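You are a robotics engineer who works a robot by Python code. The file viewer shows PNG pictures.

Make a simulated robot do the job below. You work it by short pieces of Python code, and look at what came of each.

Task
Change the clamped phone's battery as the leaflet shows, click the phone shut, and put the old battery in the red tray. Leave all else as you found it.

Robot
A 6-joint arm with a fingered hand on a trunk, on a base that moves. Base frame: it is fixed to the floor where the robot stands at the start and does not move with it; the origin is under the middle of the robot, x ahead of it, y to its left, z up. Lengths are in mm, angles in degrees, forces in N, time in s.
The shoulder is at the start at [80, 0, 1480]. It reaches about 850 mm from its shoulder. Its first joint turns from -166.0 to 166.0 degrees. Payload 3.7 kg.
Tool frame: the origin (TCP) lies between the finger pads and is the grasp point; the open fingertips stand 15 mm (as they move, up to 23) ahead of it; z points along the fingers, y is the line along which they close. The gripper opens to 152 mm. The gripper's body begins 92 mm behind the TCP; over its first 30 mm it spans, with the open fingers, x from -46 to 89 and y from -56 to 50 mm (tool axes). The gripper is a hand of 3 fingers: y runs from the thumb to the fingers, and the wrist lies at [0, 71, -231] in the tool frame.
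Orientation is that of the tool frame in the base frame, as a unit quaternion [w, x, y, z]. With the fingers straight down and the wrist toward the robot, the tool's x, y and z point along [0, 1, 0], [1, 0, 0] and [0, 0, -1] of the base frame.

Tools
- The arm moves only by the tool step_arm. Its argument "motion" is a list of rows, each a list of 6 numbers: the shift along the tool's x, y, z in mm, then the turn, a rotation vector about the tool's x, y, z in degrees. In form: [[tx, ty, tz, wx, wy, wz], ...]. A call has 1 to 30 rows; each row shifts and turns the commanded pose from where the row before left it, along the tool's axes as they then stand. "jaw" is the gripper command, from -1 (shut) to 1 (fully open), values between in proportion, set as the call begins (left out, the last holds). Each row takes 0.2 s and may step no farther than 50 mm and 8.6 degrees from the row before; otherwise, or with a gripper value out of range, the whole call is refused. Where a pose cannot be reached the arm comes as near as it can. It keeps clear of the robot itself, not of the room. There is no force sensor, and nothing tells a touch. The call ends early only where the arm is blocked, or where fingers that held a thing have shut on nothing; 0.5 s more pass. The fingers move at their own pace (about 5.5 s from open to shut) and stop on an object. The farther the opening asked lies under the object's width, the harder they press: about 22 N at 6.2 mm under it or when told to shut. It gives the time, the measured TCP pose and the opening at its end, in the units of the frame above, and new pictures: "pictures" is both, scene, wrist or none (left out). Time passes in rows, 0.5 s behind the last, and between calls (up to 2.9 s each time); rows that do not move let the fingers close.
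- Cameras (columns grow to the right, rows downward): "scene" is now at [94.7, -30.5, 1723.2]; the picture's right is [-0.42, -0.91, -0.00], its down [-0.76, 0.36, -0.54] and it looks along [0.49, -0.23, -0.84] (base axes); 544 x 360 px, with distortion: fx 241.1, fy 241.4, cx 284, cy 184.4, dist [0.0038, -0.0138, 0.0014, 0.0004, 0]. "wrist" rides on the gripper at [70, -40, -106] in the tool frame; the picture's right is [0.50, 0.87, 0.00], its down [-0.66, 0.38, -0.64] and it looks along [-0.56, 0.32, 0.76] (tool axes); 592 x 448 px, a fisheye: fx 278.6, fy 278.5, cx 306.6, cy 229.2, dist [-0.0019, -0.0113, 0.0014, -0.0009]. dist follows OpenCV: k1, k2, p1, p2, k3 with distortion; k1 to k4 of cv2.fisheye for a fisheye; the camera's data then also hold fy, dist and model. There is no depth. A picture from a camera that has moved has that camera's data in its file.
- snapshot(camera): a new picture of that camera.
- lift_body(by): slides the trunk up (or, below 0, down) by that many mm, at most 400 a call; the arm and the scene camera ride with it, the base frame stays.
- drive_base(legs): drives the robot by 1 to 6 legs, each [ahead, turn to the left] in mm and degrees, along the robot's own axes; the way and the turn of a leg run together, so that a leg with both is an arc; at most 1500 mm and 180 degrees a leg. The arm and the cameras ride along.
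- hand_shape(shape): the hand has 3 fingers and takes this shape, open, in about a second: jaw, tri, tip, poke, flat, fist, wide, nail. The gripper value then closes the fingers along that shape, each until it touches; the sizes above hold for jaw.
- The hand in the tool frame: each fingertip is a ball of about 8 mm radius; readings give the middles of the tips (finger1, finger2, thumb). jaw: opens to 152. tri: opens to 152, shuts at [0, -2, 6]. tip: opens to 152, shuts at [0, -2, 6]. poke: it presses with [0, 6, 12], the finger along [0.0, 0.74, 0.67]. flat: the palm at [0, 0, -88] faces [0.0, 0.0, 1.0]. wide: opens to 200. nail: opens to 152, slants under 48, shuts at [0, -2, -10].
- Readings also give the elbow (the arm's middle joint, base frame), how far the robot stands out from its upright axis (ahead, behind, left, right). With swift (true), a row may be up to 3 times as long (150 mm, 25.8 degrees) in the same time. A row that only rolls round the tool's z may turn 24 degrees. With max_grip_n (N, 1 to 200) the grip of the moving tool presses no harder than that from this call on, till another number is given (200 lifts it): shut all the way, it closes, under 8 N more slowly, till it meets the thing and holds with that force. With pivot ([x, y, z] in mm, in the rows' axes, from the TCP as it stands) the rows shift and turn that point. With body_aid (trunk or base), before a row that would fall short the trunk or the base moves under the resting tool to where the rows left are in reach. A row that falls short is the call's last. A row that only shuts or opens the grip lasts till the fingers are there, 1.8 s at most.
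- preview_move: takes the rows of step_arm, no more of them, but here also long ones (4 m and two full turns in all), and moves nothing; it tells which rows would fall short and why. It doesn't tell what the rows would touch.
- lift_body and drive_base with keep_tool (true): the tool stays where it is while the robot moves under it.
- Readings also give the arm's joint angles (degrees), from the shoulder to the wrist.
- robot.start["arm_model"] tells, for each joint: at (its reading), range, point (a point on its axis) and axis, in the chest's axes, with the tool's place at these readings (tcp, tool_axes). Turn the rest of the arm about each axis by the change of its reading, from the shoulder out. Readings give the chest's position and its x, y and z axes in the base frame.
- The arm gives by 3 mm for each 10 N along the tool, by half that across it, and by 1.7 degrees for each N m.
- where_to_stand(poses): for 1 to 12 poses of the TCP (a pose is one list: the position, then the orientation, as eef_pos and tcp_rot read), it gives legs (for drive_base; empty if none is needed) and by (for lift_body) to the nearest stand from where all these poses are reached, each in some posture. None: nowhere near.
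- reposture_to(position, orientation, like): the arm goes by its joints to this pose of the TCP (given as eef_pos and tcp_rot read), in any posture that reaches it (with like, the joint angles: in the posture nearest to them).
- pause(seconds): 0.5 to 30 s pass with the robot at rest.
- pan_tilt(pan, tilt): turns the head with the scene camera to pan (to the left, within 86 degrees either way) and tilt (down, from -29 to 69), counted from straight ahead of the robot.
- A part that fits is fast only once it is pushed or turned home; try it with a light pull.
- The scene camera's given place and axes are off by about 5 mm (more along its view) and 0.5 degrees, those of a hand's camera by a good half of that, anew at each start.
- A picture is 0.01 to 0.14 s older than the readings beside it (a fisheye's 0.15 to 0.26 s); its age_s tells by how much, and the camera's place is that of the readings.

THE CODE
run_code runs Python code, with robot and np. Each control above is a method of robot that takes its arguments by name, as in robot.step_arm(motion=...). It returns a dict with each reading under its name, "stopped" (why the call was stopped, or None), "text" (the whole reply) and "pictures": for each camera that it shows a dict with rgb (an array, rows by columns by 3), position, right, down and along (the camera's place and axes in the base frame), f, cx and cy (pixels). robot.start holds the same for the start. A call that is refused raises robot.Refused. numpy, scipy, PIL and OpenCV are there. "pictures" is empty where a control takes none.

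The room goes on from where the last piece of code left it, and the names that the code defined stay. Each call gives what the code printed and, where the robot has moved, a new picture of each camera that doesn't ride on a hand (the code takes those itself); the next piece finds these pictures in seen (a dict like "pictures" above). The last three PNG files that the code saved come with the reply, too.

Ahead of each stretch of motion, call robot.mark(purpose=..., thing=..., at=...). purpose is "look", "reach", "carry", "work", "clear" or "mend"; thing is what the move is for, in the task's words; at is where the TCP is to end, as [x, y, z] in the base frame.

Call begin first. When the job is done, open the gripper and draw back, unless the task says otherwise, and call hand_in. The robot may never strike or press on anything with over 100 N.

Request:
begin()

```text
The code runs in /workdir/runs/start0.
time: 0.0
eef_pos: [291.8, -407.3, 981.4]
tcp_rot: [0.001, 0.706, 0.708, 0.0]
grip_width: 152.0
shape: jaw
fingertips: [[72.6, 42.0, 6.1], [-72.7, 42.4, 5.9], [0.1, -84.1, 5.5]]
joint angles: [55.2, 36.3, 0.0, 58.4, -35.8, -115.2, -64.9]
elbow: [211.4, -188.6, 1226.4]
trunk travel left (down, up): [-840.0, 0.0]
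robot x, y, heading: [0.9, 0.5, -0.1]
stands out: [422.0, 268.0, 304.0, 491.0]
chest position: [-1.0, -0.8, 1479.6]
chest axes: [[1.0, 0.0, 0.0], [0.0, 1.0, 0.0001], [0.0, -0.0001, 1.0]]
head pan, tilt: [-25.1, 57.4]
at 0 s; pictures: scene
```

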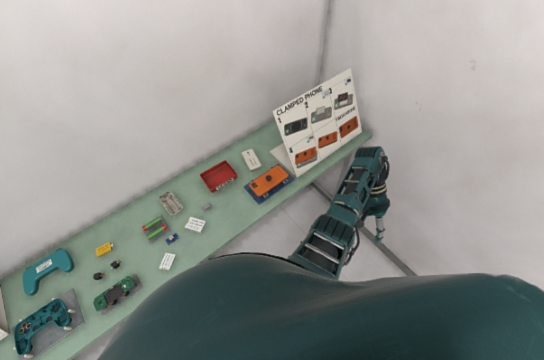

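```python
from PIL import Image
import cv2, json
print({k:(v if k not in('pictures',) else None) for k,v in robot.start.items()})
s=robot.snapshot(camera='scene')
p=s['pictures']['scene']
print({k:v for k,v in p.items() if k!='rgb'})
im=Image.fromarray(p['rgb'])
im.resize((1632,1080),Image.LANCZOS).save('a.png')
im.crop((230,50,400,220)).resize((1190,1190),Image.LANCZOS).save('b.png')
w=robot.snapshot(camera='wrist')['pictures']['wrist']
Image.fromarray(w['rgb']).save('c.png')
print({k:v for k,v in w.items() if k!='rgb'})
```

```text
{'stopped': None, 'text': 'time: 0.0\neef_pos: [291.8, -407.3, 981.4]\ntcp_rot: [0.001, 0.706, 0.708, 0.0]\ngrip_width: 152.0\nshape: jaw\nfingertips: [[72.6, 42.0, 6.1], [-72.7, 42.4, 5.9], [0.1, -84.1, 5.5]]\njoint angles: [55.2, 36.3, 0.0, 58.4, -35.8, -115.2, -64.9]\nelbow: [211.4, -188.6, 1226.4]\ntrunk travel left (down, up): [-840.0, 0.0]\nrobot x, y, heading: [0.9, 0.5, -0.1]\nstands out: [422.0, 268.0, 304.0, 491.0]\nchest position: [-1.0, -0.8, 1479.6]\nchest axes: [[1.0, 0.0, 0.0], [0.0, 1.0, 0.0001], [0.0, -0.0001, 1.0]]\nhead pan, tilt: [-25.1, 57.4]', 'time': 0.0, 'eef_pos': [291.8, -407.3, 981.4], 'tcp_rot': [0.001, 0.706, 0.708, 0.0], 'grip_width': 152.0, 'shape': 'jaw', 'fingertips': [[72.6, 42.0, 6.1], [-72.7, 42.4, 5.9], [0.1, -84.1, 5.5]], 'joint angles': [55.2, 36.3, 0.0, 58.4, -35.8, -115.2, -64.9], 'elbow': [211.4, -188.6, 1226.4], 'trunk travel left (down, up)': [-840.0, 0.0], 'robot x, y, heading': [0.9, 0.5, -0.1], 'stands out': [422.0, 268.0, 304.0, 491.0], 'chest position': [-1.0, -0.8, 1479.6], 'chest axes': [[1.0, 0.0, 0.0], [0.0, 1.0, 0.0001], [0.0, -0.0001, 1.0]], 'head pan, tilt': [-25.1, 57.4], 'pictures': None, 'arm_model': {'at': [55.17, 36.26, 0.0, 58.37, -35.81, -115.17, -64.87], 'range': [[-164.0, 164.0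], [-66.0, 124.0], [0.0, 0.0], [2.0, 147.0], [-164.0, 164.0], [-115.0, 55.0], [-172.0, 172.0]], 'point': [[80.0, 0.2, 98.3], [80.0, 0.2, 0.1], [114.6, -49.5, -82.5], [211.4, -188.7, -254.4], [260.7, -259.6, -282.6], [362.0, -405.2, -268.2], [317.0, -405.4, -321.8]], 'axis': [[0.0, -0.0001, -1.0], [-0.8208, -0.5712, 0.0001], [0.0, 0.0, 0.0], [-0.8208, -0.5712, 0.0001], [0.5693, -0.8182, 0.0808], [-0.6927, -0.4243, 0.5832], [-0.6429, -0.0033, -0.7659]], 'slides': [False, False, False, False, False, False, False], 'tcp': [291.3, -405.9, -498.7], 'tool_axes': [[-0.0018, 1.0, -0.0028], [1.0, 0.0018, -0.0002], [-0.0002, -0.0028, -1.0]]}}
{'position': array([  94.7,  -30.5, 1723.2]), 'right': array([-4.240e-01, -9.056e-01, -1.000e-04]), 'down': array([-0.7629,  0.3573, -0.5388]), 'along': array([ 0.488 , -0.2284, -0.8424]), 'f': 241.1, 'cx': 284.0, 'cy': 184.4, 'fy': 241.4, 'dist': array([ 0.0038, -0.0138,  0.0014,  0.0004,  0.    ]), 'model': 'radial', 'age_s': 0.026}
{'position': array([ 252.3, -336.6, 1086.3]), 'right': array([ 0.8656,  0.5007, -0.0009]), 'down': array([ 0.383 , -0.6607,  0.6456]), 'along': array([ 0.3227, -0.5592, -0.7637]), 'f': 278.6, 'cx': 306.6, 'cy': 229.2, 'fy': 278.5, 'dist': array([-0.0019, -0.0113,  0.0014, -0.0009]), 'model': 'fisheye', 'age_s': 0.193}
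at 0 s; pictures: a.png, b.png, c.png
```

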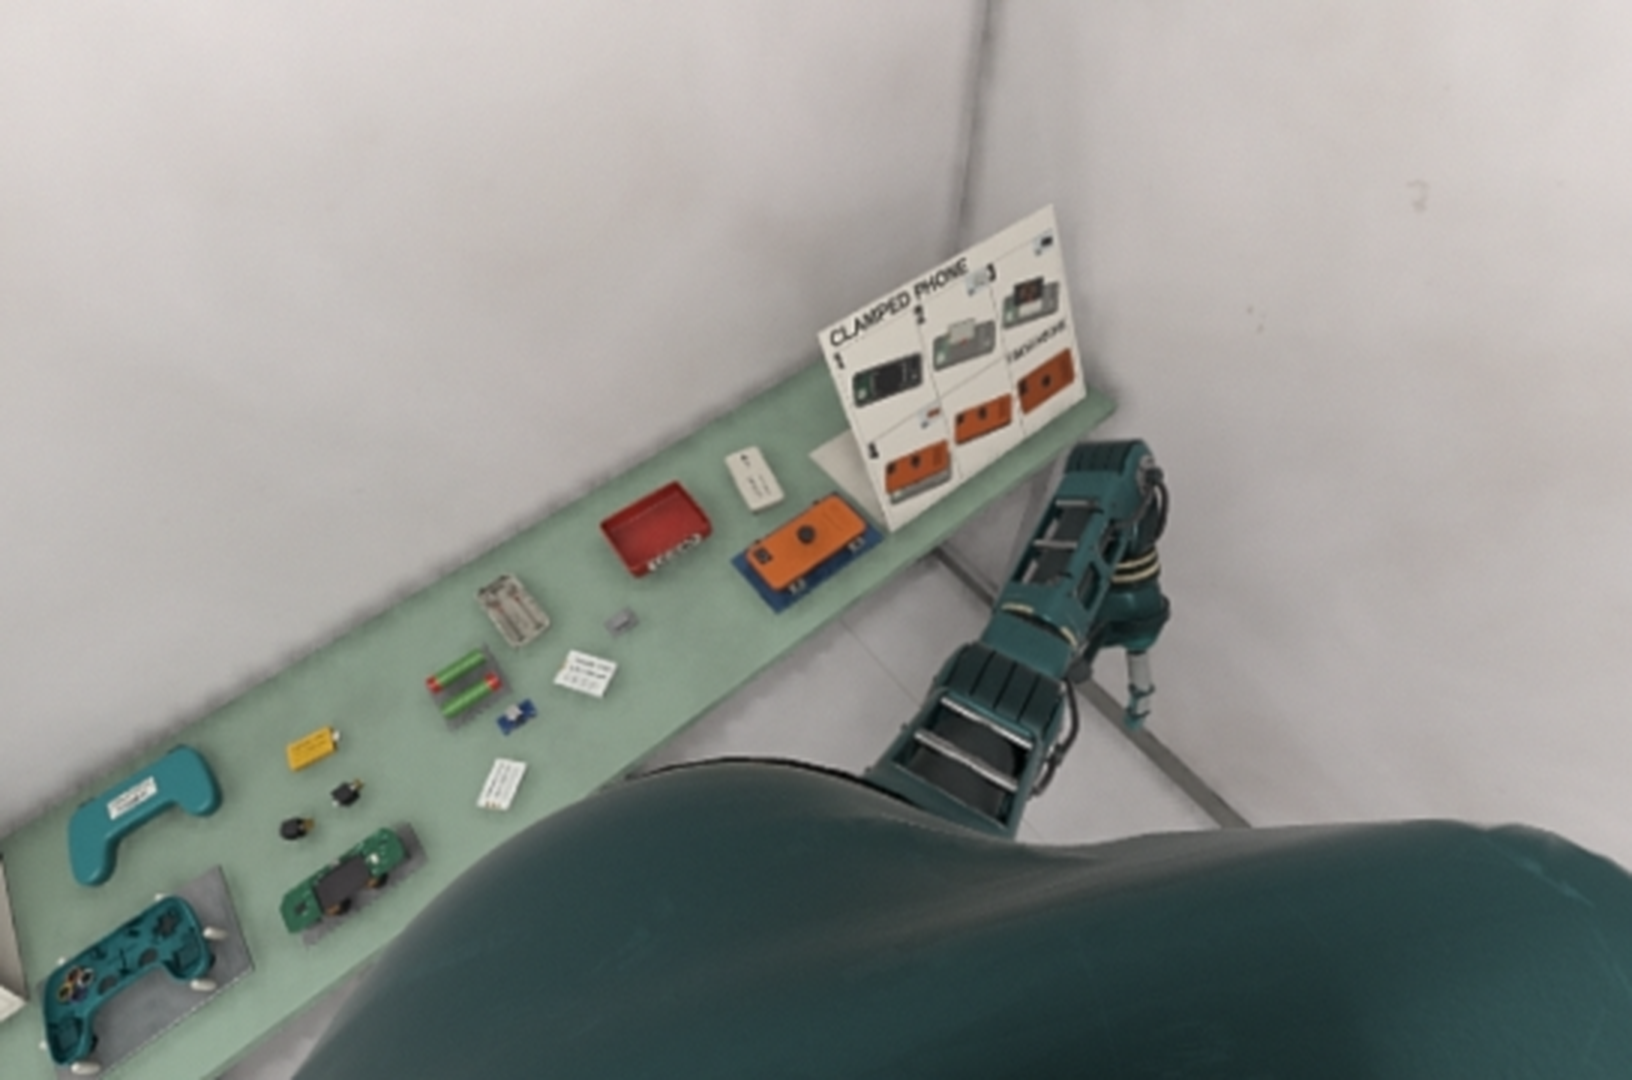

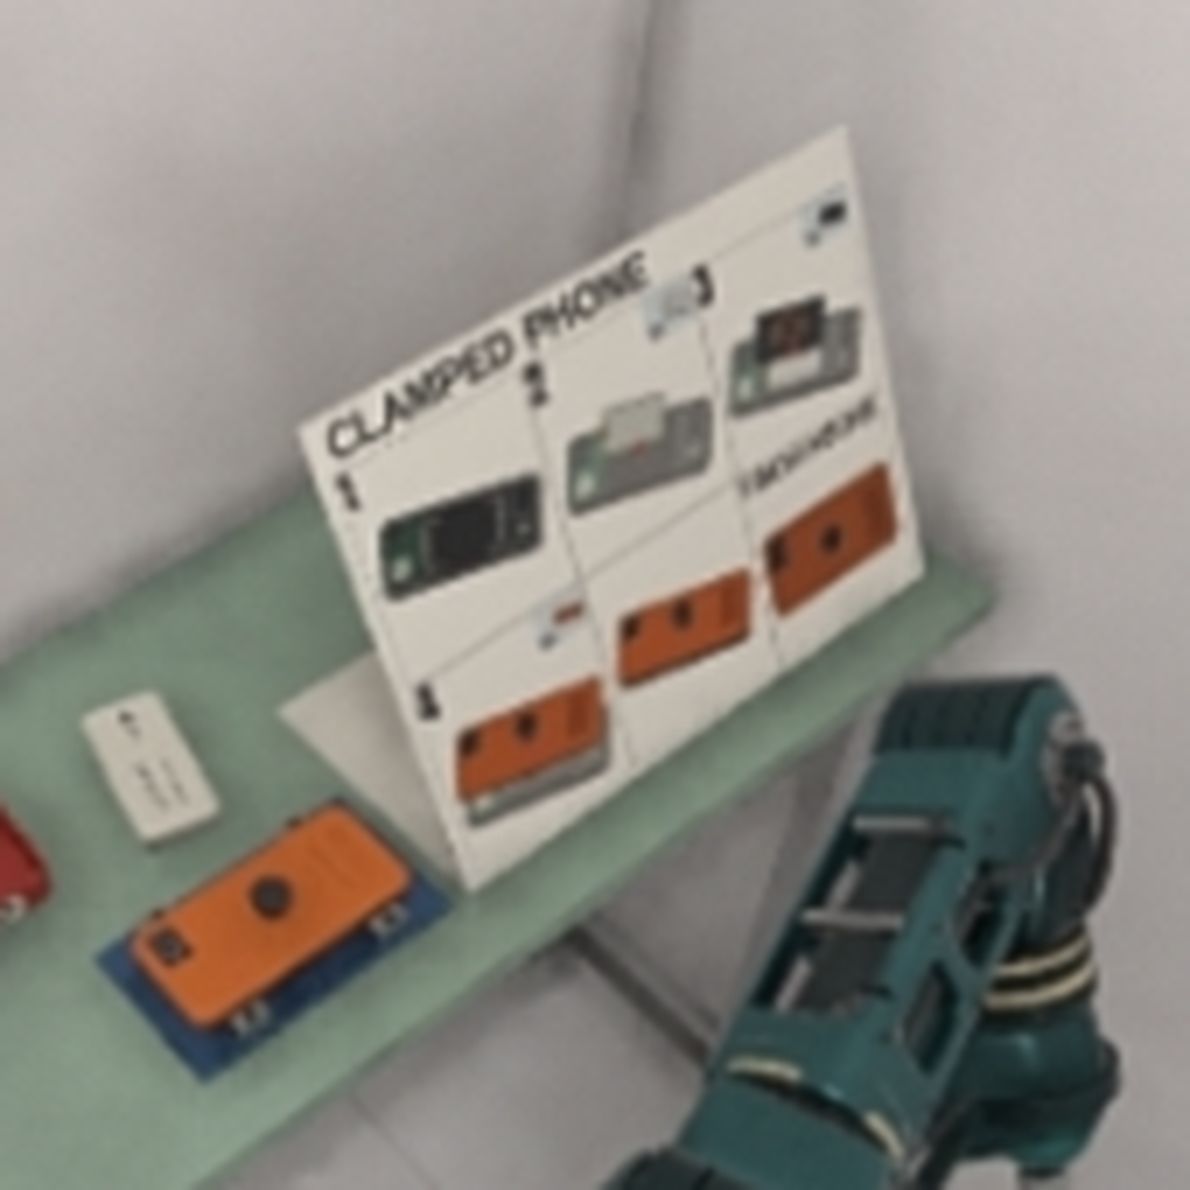

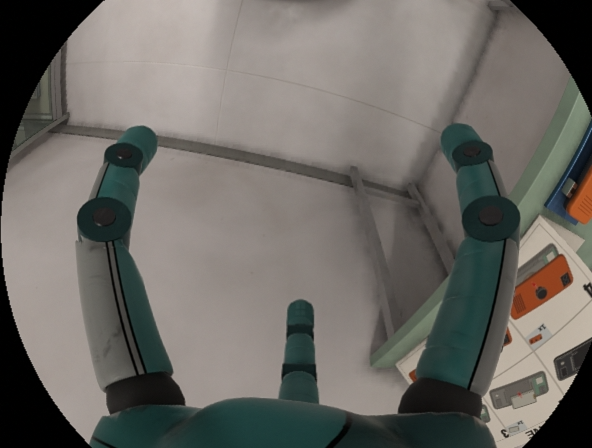

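```python
from scipy.spatial.transform import Rotation as Rot
def Kof(c): return np.array([[c['f'],0,c['cx']],[0,c.get('fy',c['f']),c['cy']],[0,0,1.]])
def Rof(c):
    M=np.stack([c['right'],c['down'],c['along']],1).astype(float)
    U,_,Vt=np.linalg.svd(M); return U@Vt
def ray(c,u,v):
    pt=np.array([[[u,v]]],float)
    if c['model']=='fisheye':
        # manual inverse
        x=(u-c['cx'])/c['f']; y=(v-c['cy'])/c['fy']; td=np.hypot(x,y); th=td; k=c['dist']
        for _ in range(20):
            f=th*(1+k[0]*th**2+k[1]*th**4+k[2]*th**6+k[3]*th**8)-td
            df=1+3*k[0]*th**2+5*k[1]*th**4+7*k[2]*th**6+9*k[3]*th**8
            th-=f/df
        d=np.array([np.sin(th)*x/max(td,1e-9),np.sin(th)*y/max(td,1e-9),np.cos(th)])
    else:
        n=cv2.undistortPoints(pt,Kof(c),np.array(c['dist']))[0,0]; d=np.array([n[0],n[1],1.]); d/=np.linalg.norm(d)
    return np.array(c['position'],float),Rof(c)@d
def proj(c,P):
    P=np.atleast_2d(np.array(P,float)); X=(P-np.array(c['position']))@Rof(c)
    if c['model']=='fisheye':
        r=np.hypot(X[:,0],X[:,1]); th=np.arctan2(r,X[:,2]); k=c['dist']
        td=th*(1+k[0]*th**2+k[1]*th**4+k[2]*th**6+k[3]*th**8)
        return np.stack([c['f']*td*X[:,0]/np.maximum(r,1e-9)+c['cx'],c['fy']*td*X[:,1]/np.maximum(r,1e-9)+c['cy']],1)
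    x=X[:,0]/X[:,2]; y=X[:,1]/X[:,2]; r2=x*x+y*y; k=c['dist']
    rad=1+k[0]*r2+k[1]*r2**2+k[4]*r2**3
    xd=x*rad+2*k[2]*x*y+k[3]*(r2+2*x*x); yd=y*rad+k[2]*(r2+2*y*y)+2*k[3]*x*y
    return np.stack([c['f']*xd+c['cx'],c['fy']*yd+c['cy']],1)
def onz(c,u,v,z):
    o,d=ray(c,u,v); return o+d*(z-o[2])/d[2]
def tri(obs):
    A=np.zeros((3,3));b=np.zeros(3);rs=[]
    for c,u,v in obs:
        o,d=ray(c,u,v);M=np.eye(3)-np.outer(d,d);A+=M;b+=M@o;rs.append((o,M))
    P=np.linalg.solve(A,b); return P,[round(float(np.linalg.norm(M@(P-o))),1) for o,M in rs]
def crop(c,box,k,name,grid=0):
    im=Image.fromarray(c['rgb']).crop(box); im=im.resize((im.width*k,im.height*k),Image.BICUBIC)
    if grid:
        from PIL import ImageDraw
        d=ImageDraw.Draw(im)
        for x in range((box[0]//grid+1)*grid,box[2],grid):
            X=(x-box[0]+.5)*k; d.line([(X,0),(X,8)],fill='yellow'); d.text((X+2,8),str(x),fill='yellow')
        for y in range((box[1]//grid+1)*grid,box[3],grid):
            Y=(y-box[1]+.5)*k; d.line([(0,Y),(8,Y)],fill='yellow'); d.text((10,Y-4),str(y),fill='yellow')
    im.save(name)
np.set_printoptions(precision=1,suppress=True)
S0=p;W0=w
crop(W0,(340,60,592,448),4,'a.png',20)
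crop(S0,(190,130,320,215),10,'b.png',10)
print(tri([(S0,371.5,135),(W0,372,361)]))
print(tri([(S0,361.5,132),(W0,397,364)]))
print(tri([(S0,296.5,177),(W0,585,243)]))
```

```text
(array([ 689. , -791.5,  837.4]), [1.7, 1.7])
(array([ 705.7, -732.2,  868. ]), [2.2, 2.2])
(array([ 548.6, -299.5,  962. ]), [5.1, 5.1])
at 0 s; pictures: a.png, b.png
```

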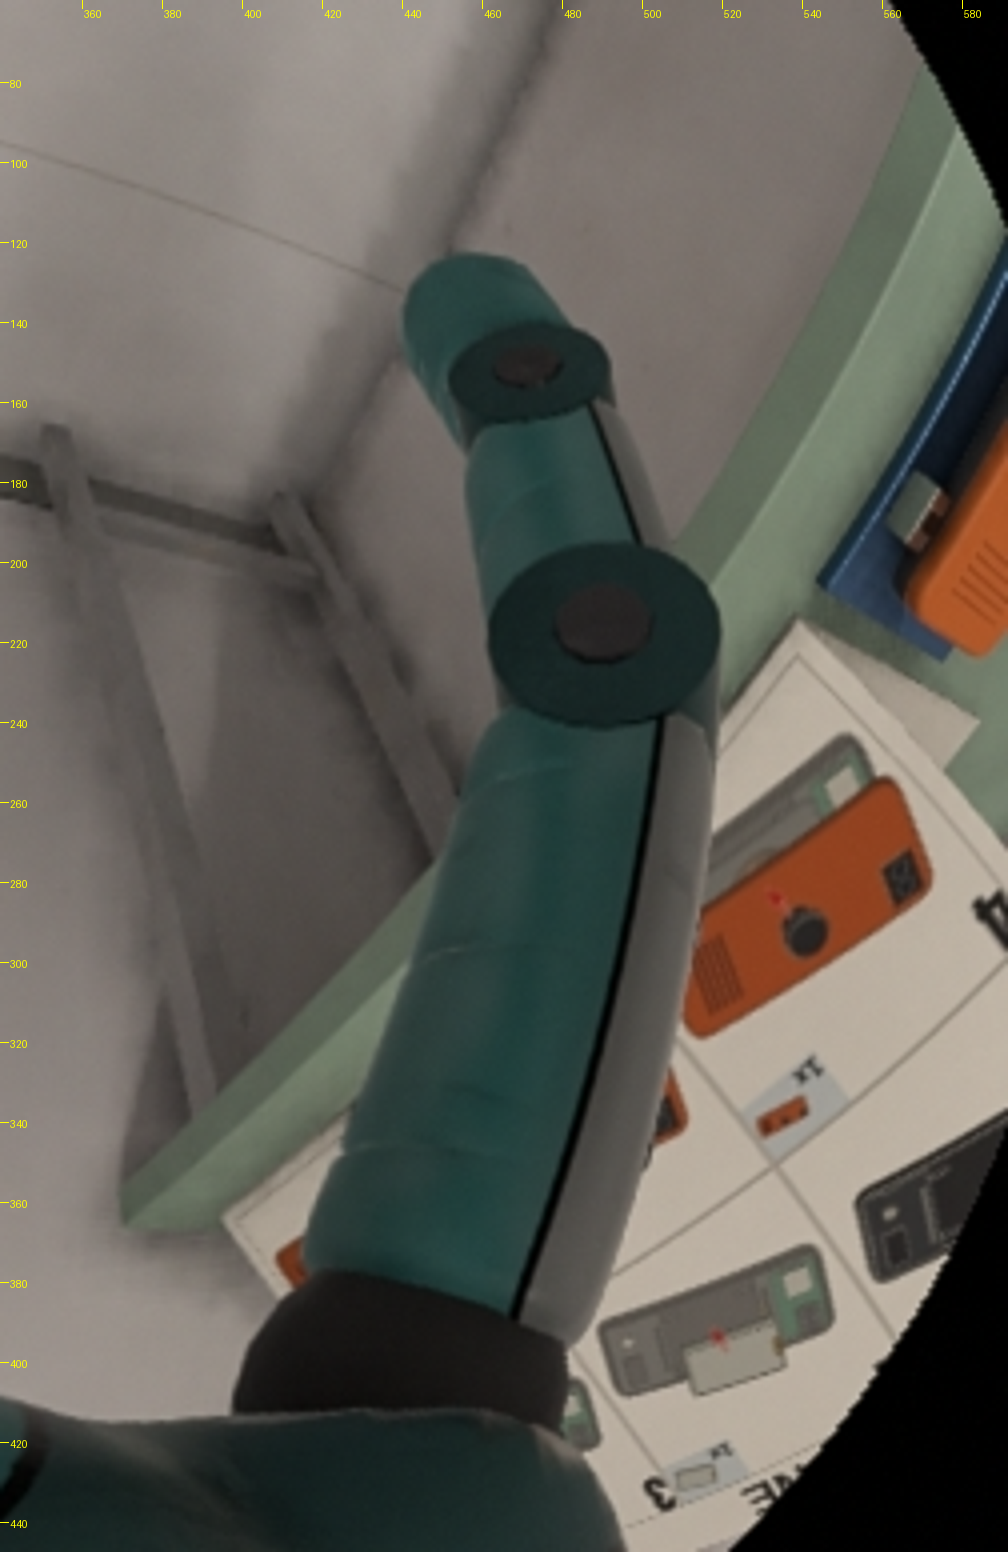

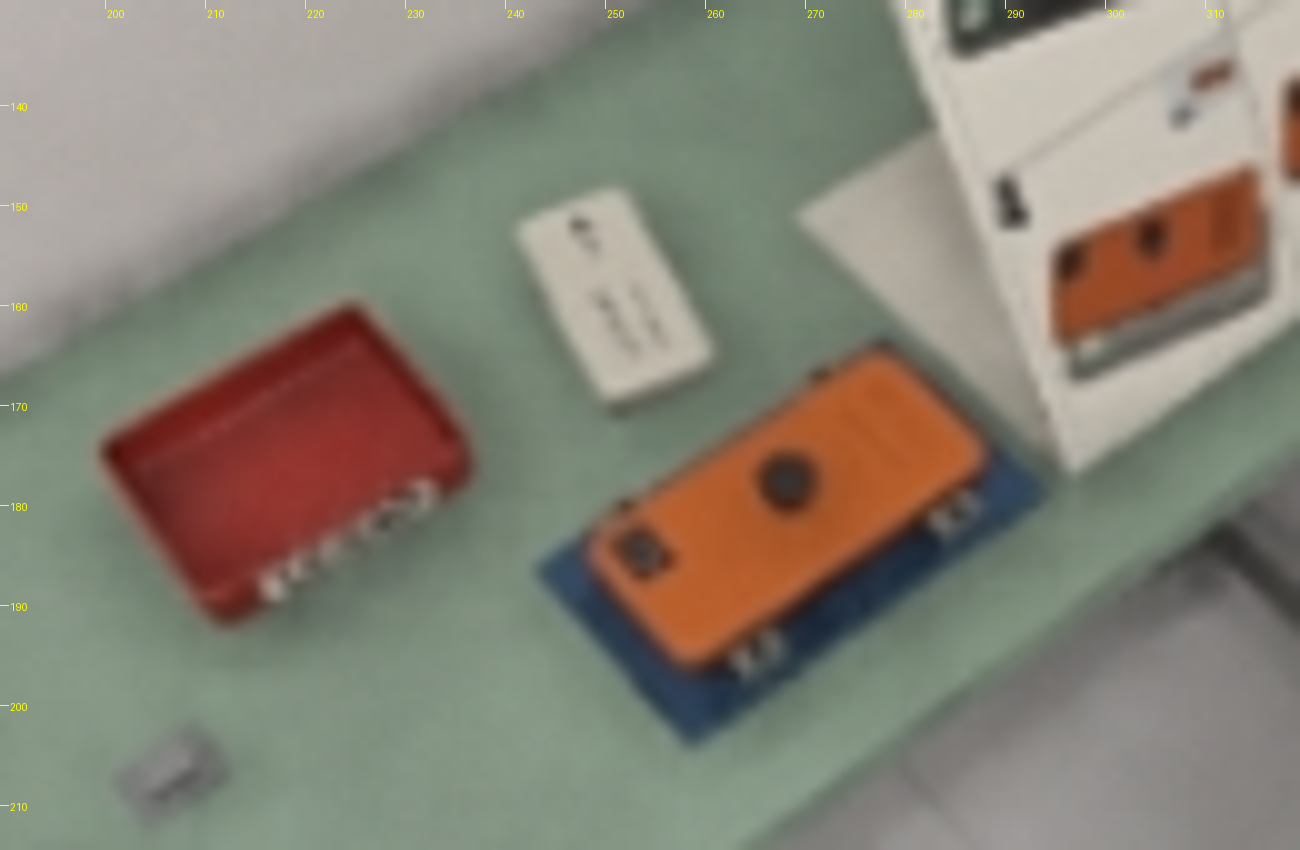

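```python
print(tri([(S0,296.7,177),(W0,539.5,214)]))
print(tri([(S0,269,151),(W0,584.5,239.5)]))
print(tri([(S0,294,178.3),(W0,544,204.5)]))
print(tri([(S0,361.7,131.7),(W0,395,363.5)]))
for z in (860,880):
  for n,(u,v) in dict(knob=(268.3,177.6),bat=(251,159),tray=(218,176),plateL=(243,186.5),plateN=(258.7,204.3),plateR=(294,178.3),edge1=(264,214),edge2=(320,175),back1=(190,167),back2=(254,130)).items():
    print(z,n,onz(S0,u,v,z))
```

```text
(array([ 600.7, -325.5,  865. ]), [3.4, 3.4])
(array([ 788.1, -276.4,  862.4]), [2.5, 2.5])
(array([ 601.4, -312.4,  860.3]), [4.7, 4.7])
(array([ 710.8, -740.6,  862. ]), [0.9, 0.9])
860 knob [ 655.2 -217.8  860. ]
860 bat [ 782.9 -186.5  860. ]
860 tray [755.8 -23.1 860. ]
860 plateL [ 658.8 -103.1  860. ]
860 plateN [ 551.8 -131.7  860. ]
860 plateR [ 604.7 -316.9  860. ]
860 edge1 [ 503.  -134.6  860. ]
860 edge2 [ 572.2 -427.2  860. ]
860 back1 [856.   75.9 860. ]
860 back2 [ 948.3 -265.5  860. ]
880 knob [ 642.2 -213.4  880. ]
880 bat [ 767.  -182.9  880. ]
880 tray [740.5 -23.2 880. ]
880 plateL [ 645.7 -101.5  880. ]
880 plateN [ 541.2 -129.3  880. ]
880 plateR [ 592.9 -310.3  880. ]
880 edge1 [ 493.5 -132.1  880. ]
880 edge2 [ 561.2 -418.   880. ]
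880 back1 [838.4  73.4 880. ]
880 back2 [ 928.6 -260.   880. ]
at 0 s; pictures: none, as the robot has not moved
```

```python
ZT=862
BL=onz(S0,296.7,177,ZT);BR=onz(S0,361.7,131.7,ZT)
e=(BR-BL);Wd=np.linalg.norm(e);e/=Wd
o,d=ray(S0,272.7,111);TL=o+d*((BL-o)@e)/(d@e)
o,d=ray(S0,350.5,67.7);TR=o+d*((BR-o)@e)/(d@e)
print(BL,BR,TL,TR,Wd,np.linalg.norm(TL-BL))
def rect(c,P0,ex,ey,w,h,k):
    xs,ys=np.meshgrid((np.arange(int(w*k))+.5)/k,(np.arange(int(h*k))+.5)/k)
    P=np.array(P0)+xs.reshape(-1,1)*ex+ys.reshape(-1,1)*ey
    uv=proj(c,P).astype(np.float32).reshape(xs.shape+(2,))
    return cv2.remap(c['rgb'],uv[...,0],uv[...,1],cv2.INTER_CUBIC)
Hd=np.linalg.norm(TL-BL); ed=(BL-TL)/Hd; eL=e.copy()
Image.fromarray(rect(S0,TL,e,ed,Wd,Hd,3)).save('a.png')
Image.fromarray(rect(W0,TL,e,ed,Wd,Hd,3)).save('b.png')
AM=robot.start['arm_model']
def fk(q,chest=np.array([-1,-.8,1479.6]),CA=np.eye(3)):
    R=np.eye(3);t=np.zeros(3);pts=[]
    for i in range(7):
        a=np.array(AM['axis'][i]);pt=np.array(AM['point'][i])
        pts.append(R@pt+t)
        if np.linalg.norm(a)<.5: continue
        Ri=Rot.from_rotvec(a/np.linalg.norm(a)*np.radians(q[i]-AM['at'][i])).as_matrix()
        t=t+R@(pt-Ri@pt);R=R@Ri
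    return CA@(R@np.array(AM['tcp'])+t)+chest, CA@R@np.array(AM['tool_axes']).T, np.array(pts)@CA.T+chest
from scipy.optimize import least_squares
def ik(P,R,q0=None,chest=np.array([-1,-.8,1479.6]),CA=np.eye(3)):
    q0=np.array(AM['at'] if q0 is None else q0,float);idx=[0,1,3,4,5,6]
    def f(x):
        q=np.zeros(7);q[idx]=x;p_,R_,_=fk(q,chest,CA)
        return np.r_[p_-P,300*Rot.from_matrix(R_@R.T).as_rotvec()]
    r=least_squares(f,q0[idx]);q=np.zeros(7);q[idx]=r.x
    return q,np.linalg.norm(r.fun)
def Rdown(yaw):
    # yaw: heading of the tool's y axis in the base frame
    a=np.radians(yaw);y=np.array([np.cos(a),np.sin(a),0]);z=np.array([0,0,-1.]);return np.stack([np.cross(y,z),y,z],1)
for P in ([635,-210,890],[783,-186,870],[750,-23,900],[580,-20,880]):
    q=None
    for yaw in (16,60,106,150,196,240,286):
        q,err=ik(np.array(P,float),Rdown(yaw),q);print(P,yaw,q,round(err,1))
    q=None
    for yaw in (-30,-74,-120):
        q,err=ik(np.array(P,float),Rdown(yaw),q);print(P,yaw,q,round(err,1))
```

```text
[ 604.7 -329.8  862. ] [ 710.4 -741.5  862. ] [ 751.7 -292.1 1121. ] [ 859.4 -703.2 1122.8] 425.0358312749723 300.1971071817326
[635, -210, 890] 16 [ 17.2  53.9   0.   13.5 -20.5 -89.7 -28.7] 110.0
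[635, -210, 890] 60 [ 14.6  52.2   0.   13.5 -39.2 -72.7 -59.7] 82.4
[635, -210, 890] 106 [ 15.2  50.2   0.   13.5 -47.1 -46.5 -92.7] 46.4
[635, -210, 890] 150 [  19.4   49.1    0.    13.5  -17.8  -22.  -155.3] 25.6
[635, -210, 890] 196 [  24.8   49.6    0.    13.5   44.   -35.9 -251.2] 35.7
[635, -210, 890] 240 [  26.9   51.4    0.    13.5   44.3  -62.8 -287.6] 67.5
[635, -210, 890] 286 [  25.3   53.3    0.    13.5   28.7  -84.4 -319.1] 101.3
[635, -210, 890] -30 [ 21.6  54.3   0.   13.5   5.5 -94.3   7.5] 117.7
[635, -210, 890] -74 [ 25.3  53.3   0.   13.5  28.7 -84.4  40.9] 101.3
[635, -210, 890] -120 [ 26.9  51.4   0.   13.5  44.3 -62.8  72.4] 67.5
[783, -186, 870] 16 [ 12.5  56.    0.   13.5 -17.8 -82.8 -23.7] 216.9
[783, -186, 870] 60 [ 10.5  54.6   0.   13.5 -38.3 -67.3 -54.5] 192.4
[783, -186, 870] 106 [ 10.8  52.8   0.   13.5 -49.4 -42.9 -85.6] 159.2
[783, -186, 870] 150 [  13.5   51.7    0.    13.5  -30.3  -18.6 -138.6] 138.6
[783, -186, 870] 196 [  17.1   51.9    0.    13.5 -135.3   26.3  -67.3] 143.5
[783, -186, 870] 240 [  19.1   53.3    0.    13.5 -132.7   51.7 -105.4] 170.0
[783, -186, 870] 286 [  18.5   55.1    0.    13.5 -148.    73.9 -135.9] 202.5
[783, -186, 870] -30 [ 15.9  56.2   0.   13.5   9.  -85.4  11.9] 221.1
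[783, -186, 870] -74 [ 18.5  55.1   0.   13.5  32.  -73.9  44.1] 202.6
[783, -186, 870] -120 [ 19.1  53.3   0.   13.5  47.3 -51.7  74.6] 170.0
[750, -23, 900] 16 [  0.4  57.    0.   13.5 -10.5 -90.7 -14.4] 167.7
[750, -23, 900] 60 [ -2.5  55.9   0.   13.5 -32.7 -78.2 -47.4] 147.2
[750, -23, 900] 106 [ -3.2  54.    0.   13.5 -46.  -55.  -79. ] 112.4
[750, -23, 900] 150 [  -0.8   52.6    0.    13.5  -39.1  -28.9 -120.6] 84.4
[750, -23, 900] 196 [   3.7   52.4    0.    13.5 -150.3   23.8  -42.6] 80.8
[750, -23, 900] 240 [   6.7   53.6    0.    13.5 -133.    49.   -93.5] 104.6
[750, -23, 900] 286 [   6.8   55.5    0.    13.5 -143.4   73.8 -125.5] 140.0
[750, -23, 900] -30 [  4.2  56.8   0.   13.5  16.3 -88.9  22.4] 164.7
[750, -23, 900] -74 [  6.7  55.5   0.   13.5  36.7 -73.8  54.5] 140.1
[750, -23, 900] -120 [  6.7  53.6   0.   13.5  47.  -49.1  86.5] 104.6
[580, -20, 880] 16 [  0.1  50.4   0.   13.5 -10.3 -96.1 -14.1] 56.7
[580, -20, 880] 60 [ -4.2  49.    0.   13.5 -32.  -84.3 -46. ] 36.8
[580, -20, 880] 106 [ -5.7  46.8   0.   13.5 -46.1 -61.2 -76.7] 1.3
[580, -20, 880] 150 [  -2.1   27.7    0.    51.6  -27.6  -47.4 -134.8] 0.0
[580, -20, 880] 196 [   5.1   26.3    0.    53.9   19.5  -43.9 -210.8] 0.0
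[580, -20, 880] 240 [   9.8   38.3    0.    31.7   43.2  -61.9 -268.2] 0.0
[580, -20, 880] 286 [   9.3   48.6    0.    13.5   35.8  -80.3 -307.5] 30.1
[580, -20, 880] -30 [  5.4  50.2   0.   13.5  15.6 -94.6  21.4] 54.1
[580, -20, 880] -74 [  9.3  48.6   0.   13.5  35.8 -80.3  52.5] 30.1
[580, -20, 880] -120 [  9.8  38.3   0.   31.7  43.2 -61.9  91.8] 0.0
at 0 s; pictures: a.png, b.png
```

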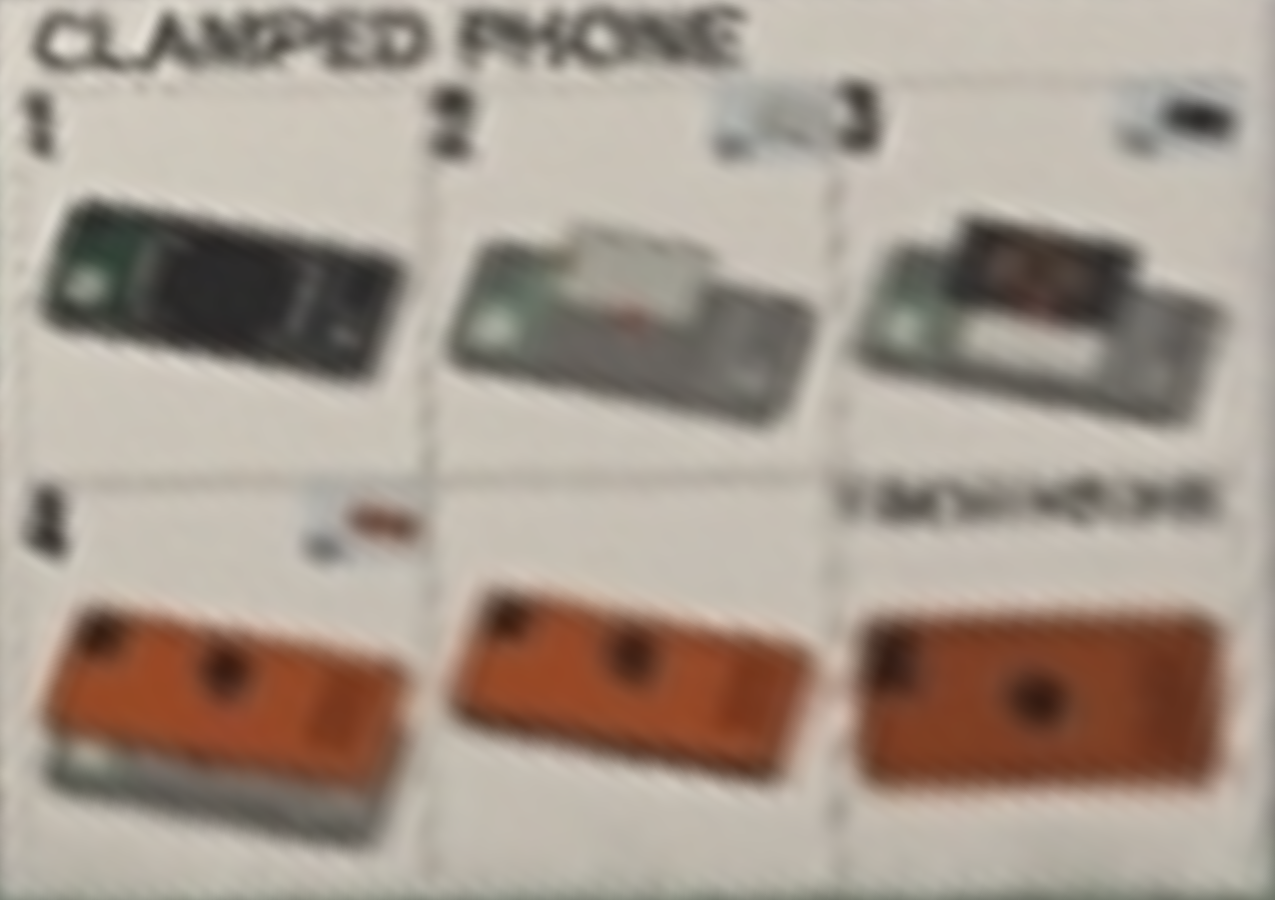

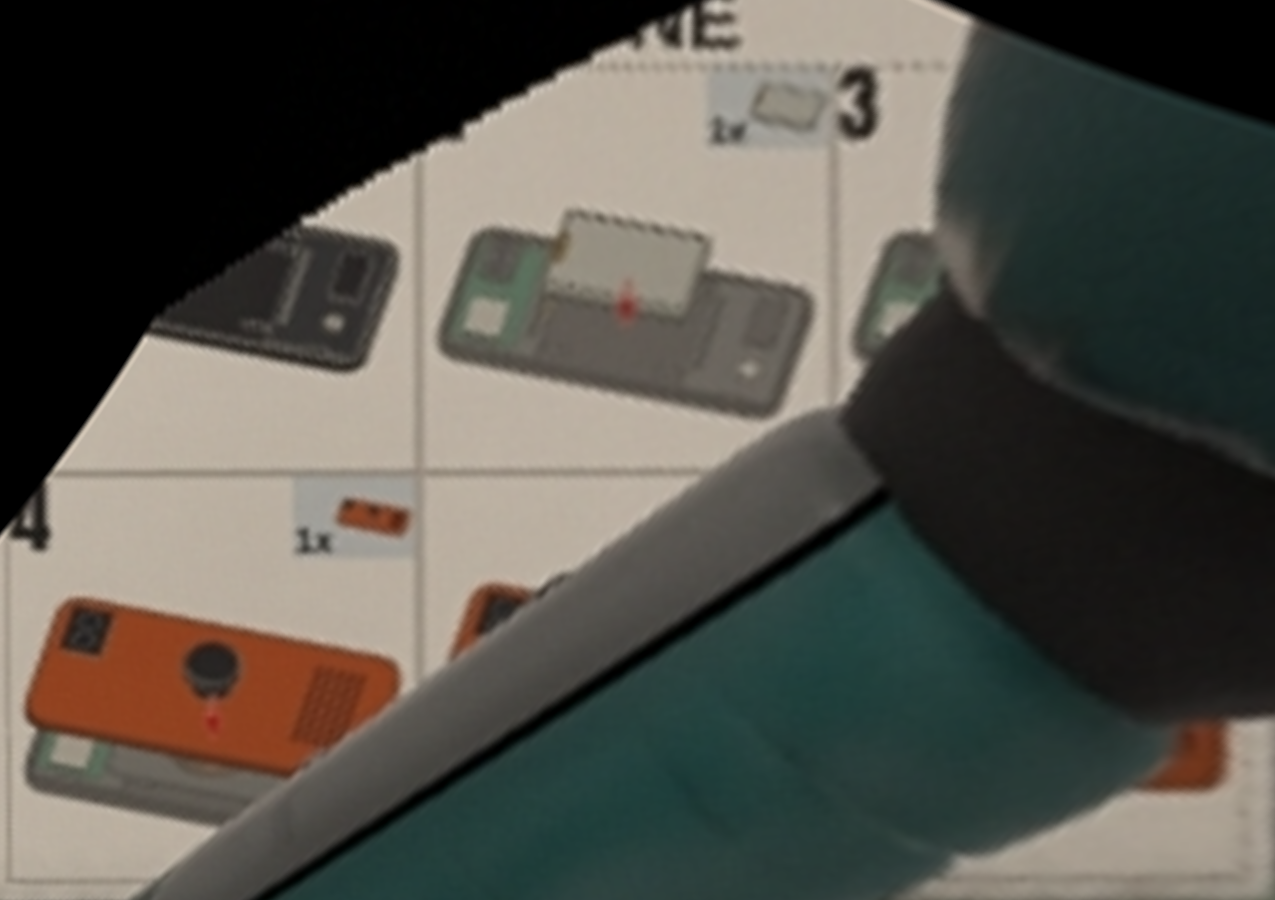

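```python
from PIL import ImageDraw
def topview(c,z,x0,x1,y0,y1,k,name,g=50):
    # up = +x, left = +y
    a=rect(c,[x1,y1,z],np.array([0,-1.,0]),np.array([-1.,0,0]),y1-y0,x1-x0,k)
    im=Image.fromarray(a);d=ImageDraw.Draw(im)
    for x in range(int(np.ceil(x0/g))*g,x1,g):
        d.line([(0,(x1-x)*k),(10,(x1-x)*k)],fill='yellow');d.text((12,(x1-x)*k-5),str(x),fill='yellow')
    for y in range(int(np.ceil(y0/g))*g,y1,g):
        d.line([((y1-y)*k,0),((y1-y)*k,10)],fill='yellow');d.text(((y1-y)*k+2,12),str(y),fill='yellow')
    im.save(name)
topview(S0,866,380,950,-400,300,2,'a.png')
def quat(R):
    q=Rot.from_matrix(R).as_quat();return [float(q[3]),float(q[0]),float(q[1]),float(q[2])]
PS=[([635,-210,875],16),([635,-210,980],16),([780,-186,872],93),([780,-186,960],93),([745,-23,900],60),([550,-20,880],16),([530,70,880],16)]
print(robot.where_to_stand(poses=[list(map(float,P))+quat(Rdown(y)) for P,y in PS])['text'])
for bx,by,h,dz in [(190,-60,0,-230),(190,-100,-20,-230),(170,-80,-25,-260),(160,0,0,-280),(200,-130,-30,-230)]:
    CA=Rot.from_euler('z',h,degrees=True).as_matrix();ch=np.array([bx,by,1479.6+dz])
    print(bx,by,h,dz,'n',bx*.969+by*.249)
    for P,y in PS:
        q,err=ik(np.array(P,float),Rdown(y),[0,45,0,60,0,-100,-10],ch,CA);print('  ',P,y,q,round(err,1))
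```

```text
legs: None
by: None
190 -60 0 -230 n 169.17
   [635, -210, 875] 16 [  16.8   33.5    0.    91.4  -47.5 -151.8  -70.2] 0.0
   [635, -210, 980] 16 [  16.8   43.8    0.    97.6   99.  -200.6   73.3] 0.0
   [780, -186, 872] 93 [   6.3   42.8    0.    72.3  -40.7 -103.4 -113.3] 0.0
   [780, -186, 960] 93 [   6.3   49.6    0.    78.8  -43.7 -113.3 -122.7] 0.0
   [745, -23, 900] 60 [ -10.9   46.5    0.    71.2  -45.2 -136.7  -77.7] 0.0
   [550, -20, 880] 16 [  -9.7   20.1    0.   117.4  -56.6 -175.1  -61.4] 0.0
   [530, 70, 880] 16 [ -24.5   21.1    0.   115.7   57.  -173.5   63.4] 0.0
190 -100 -20 -230 n 159.20999999999998
   [635, -210, 875] 16 [ -11.8   32.     0.    94.3  -44.3 -157.8  -61.1] 0.0
   [635, -210, 980] 16 [ -11.8   42.6    0.   100.4   88.2 -195.3   69.1] 0.0
   [780, -186, 872] 93 [ -21.3   43.1    0.    71.6  -42.4 -107.7 -107.7] 0.0
   [780, -186, 960] 93 [ -21.3   49.9    0.    78.2  -46.3 -117.3 -117.8] 0.0
   [745, -23, 900] 60 [ -37.8   50.7    0.    62.2  -39.7 -137.5  -66.3] 0.0
   [550, -20, 880] 16 [ -39.8   23.     0.   112.3   26.8 -174.6   29.6] 0.0
   [530, 70, 880] 16 [ -53.1   26.     0.   106.8 -127.4 -193.7 -114.9] 0.0
170 -80 -25 -260 n 144.81
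   [635, -210, 875] 16 [ -15.5   38.2    0.    89.6  -47.9 -158.1  -65.8] 0.0
   [635, -210, 980] 16 [ -15.5   49.1    0.    93.8   89.7 -196.1   69.7] 0.0
   [780, -186, 872] 93 [ -24.8   49.3    0.    65.6  -42.1 -106.9 -108.9] 0.0
   [780, -186, 960] 93 [ -24.8   56.5    0.    70.6  -45.4 -115.7 -117.9] 0.0
   [745, -23, 900] 60 [ -40.8   56.6    0.    56.4  -40.4 -136.3  -68.4] 0.0
   [550, -20, 880] 16 [ -41.8   28.5    0.   110.4 -155.7 -181.2 -155.2] 0.0
   [530, 70, 880] 16 [ -54.7   30.7    0.   106.  -114.8 -189.7 -104.5] 0.0
160 0 0 -280 n 155.04
   [635, -210, 875] 16 [  22.4   45.1    0.    80.   -49.9 -148.5  -76.6] 0.0
   [635, -210, 980] 16 [  22.4   55.8    0.    83.   107.4 -204.7   77.8] 0.0
   [780, -186, 872] 93 [  12.2   53.7    0.    60.7  -39.   -99.5 -117. ] 0.0
   [780, -186, 960] 93 [  12.2   61.2    0.    64.6  -40.8 -108.2 -124.5] 0.0
   [745, -23, 900] 60 [  -4.    54.4    0.    65.8  -47.9 -134.1  -86.2] 0.0
   [550, -20, 880] 16 [   0.1   29.1    0.   115.2   73.1 -190.7   60.4] 0.0
   [530, 70, 880] 16 [ -14.    28.1    0.   117.3   13.3 -185.5   11.8] 0.0
200 -130 -30 -230 n 161.42999999999998
   [635, -210, 875] 16 [ -27.3   30.8    0.    96.6  -40.8 -161.6  -53.9] 0.0
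   [635, -210, 980] 16 [ -27.3   41.7    0.   102.7   76.6 -192.3   61.8] 0.0
   [780, -186, 872] 93 [ -36.1   42.9    0.    72.2  -43.4 -110.9 -104.5] 0.0
   [780, -186, 960] 93 [ -36.1   49.7    0.    78.7  -47.9 -120.2 -115.1] 0.0
   [745, -23, 900] 60 [ -52.2   53.1    0.    57.1  -36.  -137.8  -59.1] 0.0
   [550, -20, 880] 16 [ -55.9   24.7    0.   109.2 -315.6 -170.9 -308.3] 0.0
   [530, 70, 880] 16 [ -68.3   29.     0.   101.3 -129.4 -198.4 -113.5] 0.0
at 0 s; pictures: scene, a.png
```

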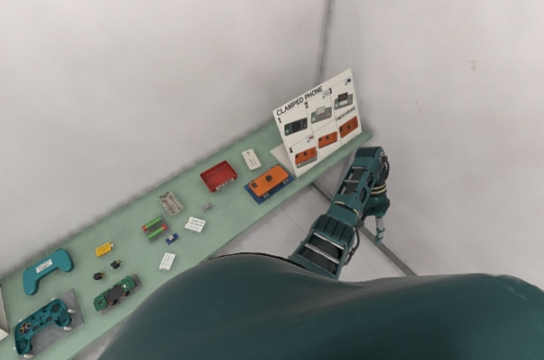

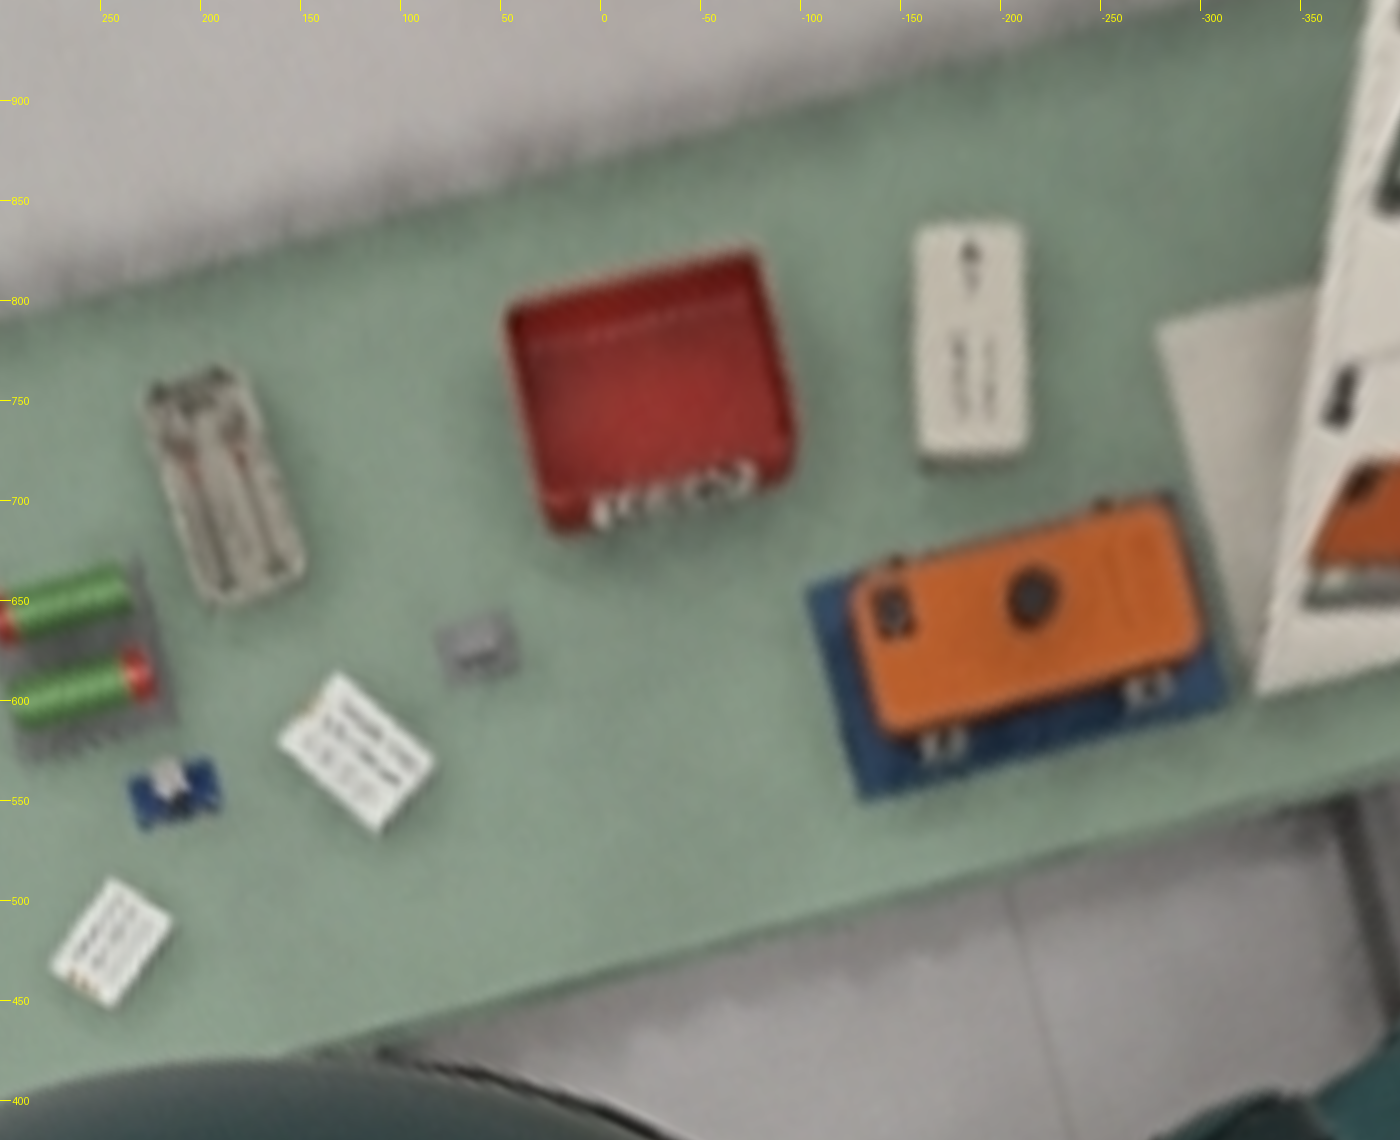

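```python
nv=np.array([.969,.249,0]);ev=np.array([.249,-.969,0])
def ne(n,e,z=0): return n*nv+e*ev+np.array([0,0,z])
for uv in [(415,275),(315,185)]:
    P=onz(S0,*uv,40);print('skirt',P,P@nv,P@ev)
for uv in [(353,167),(411,184),(65,125)]:
    P=onz(W0,*uv,0);print('leg',P,P@nv,P@ev)
RG=np.array(AM['range'])
PS=[([633,-209,872],195),([633,-209,980],195),([575,122,865],138),([575,122,960],138),([735,-23,880],195),([530,-34,880],195),([530,-34,950],195)]
res=[]
for n in (180,210,240,270):
  for e_ in (400,420,440,460):
    for z in (1230,1280,1330):
        sh=ne(n,e_,z);h=40;CA=Rot.from_euler('z',h,degrees=True).as_matrix();ch=sh-CA@[80,0,0]
        qs=[];m=1e9
        for P,y in PS:
            q,err=ik(np.array(P,float),Rdown(y),[0,20,0,90,-10,-70,-150],ch,CA);qs.append(q)
            mm=min(q[6]+172,(147-q[3])/2,(q[3]-25)/2,q[5]+115) if err<1 else -99
            m=min(m,mm)
        res.append((m,n,e_,z,np.array(qs)))
res.sort(key=lambda r:-r[0])
for r in res[:4]: print(r[:4]);print(r[4])
print([ (round(r[0],1),)+r[1:4] for r in res[:14]])
crop(S0,(150,190,230,280),12,'a.png',10)
```

```text
skirt [  49.7 -975.4   40. ] -194.71834794860848 957.5843739791266
skirt [ 955.7 -716.6   40. ] 747.6594300162706 932.3682754982872
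leg [ 708.4 -720.2    0. ] 507.12971648187903 874.241579865495
leg [ 997.9 -642.6    0. ] 806.9959105909263 871.1567452890283
leg [ -728.  -1147.6     0. ] -991.1435206397873 930.7461844776408
(np.float64(-2.652091506245995), 240, 420, 1330)
[[  12.2   -2.6    0.   126.    -8.2  -84.2 -169.3]
 [  12.2   10.5    0.   139.6   -8.7 -110.7 -173.3]
 [ -30.2   51.7    0.    34.9  -37.4 -101.4  -70.5]
 [ -30.2   51.4    0.    56.2  -42.2 -117.7  -84.7]
 [  -2.9   28.5    0.    83.1  -18.   -75.8 -153.4]
 [ -27.1    7.9    0.   115.2  -30.6  -95.  -138.5]
 [ -27.1   14.6    0.   123.7  -32.2 -108.  -146.5]]
(np.float64(-3.8792830909052327), 210, 400, 1330)
[[  17.6    1.6    0.   121.3   -4.8  -83.2 -173.7]
 [  17.6   13.7    0.   134.4   -5.  -108.3 -175.9]
 [ -26.5   52.4    0.    33.5  -38.   -98.5  -73. ]
 [ -26.5   51.8    0.    55.4  -42.2 -114.9  -87.4]
 [   1.1   31.7    0.    77.5  -15.9  -72.3 -156.3]
 [ -20.7    8.6    0.   114.3  -27.4  -92.2 -143. ]
 [ -20.7   15.2    0.   122.8  -28.5 -105.5 -150.1]]
(np.float64(-4.783546587676398), 210, 420, 1280)
[[  13.6    6.7    0.   127.5   -7.3  -94.7 -171.8]
 [  13.6   22.3    0.   137.1   -8.4 -119.8 -175.4]
 [ -27.7   56.2    0.    36.2  -38.7 -104.5  -76.2]
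 [ -27.7   58.3    0.    52.4  -43.4 -118.3  -89.1]
 [  -1.1   35.6    0.    81.4  -16.7  -80.4 -156.5]
 [ -23.    15.1    0.   117.4  -29.2 -101.6 -146. ]
 [ -23.    23.3    0.   123.7  -31.6 -114.  -153.6]]
(np.float64(-4.8345675320385055), 240, 400, 1330)
[[  16.6   -3.2    0.   126.7   -5.4  -83.8 -173. ]
 [  16.6   10.     0.   140.4   -5.7 -110.7 -175.6]
 [ -29.    45.8    0.    47.1  -38.5 -105.6  -75.5]
 [ -29.    47.7    0.    64.   -43.7 -119.8  -88.8]
 [  -0.6   26.9    0.    85.9  -16.6  -76.2 -155.8]
 [ -24.8    5.5    0.   118.4  -29.5  -94.7 -140.5]
 [ -24.8   12.5    0.   127.   -31.1 -108.2 -148.5]]
[(np.float64(-2.7), 240, 420, 1330), (np.float64(-3.9), 210, 400, 1330), (np.float64(-4.8), 210, 420, 1280), (np.float64(-4.8), 240, 400, 1330), (np.float64(-4.9), 270, 440, 1330), (np.float64(-5.0), 180, 400, 1280), (np.float64(-5.7), 210, 400, 1280), (np.float64(-7.3), 270, 420, 1330), (np.float64(-8.0), 240, 440, 1280), (np.float64(-8.4), 240, 420, 1280), (np.float64(-9.1), 270, 400, 1330), (np.float64(-10.3), 240, 400, 1280), (np.float64(-11.0), 270, 460, 1280), (np.float64(-11.1), 180, 420, 1230)]
at 0 s; pictures: a.png
```

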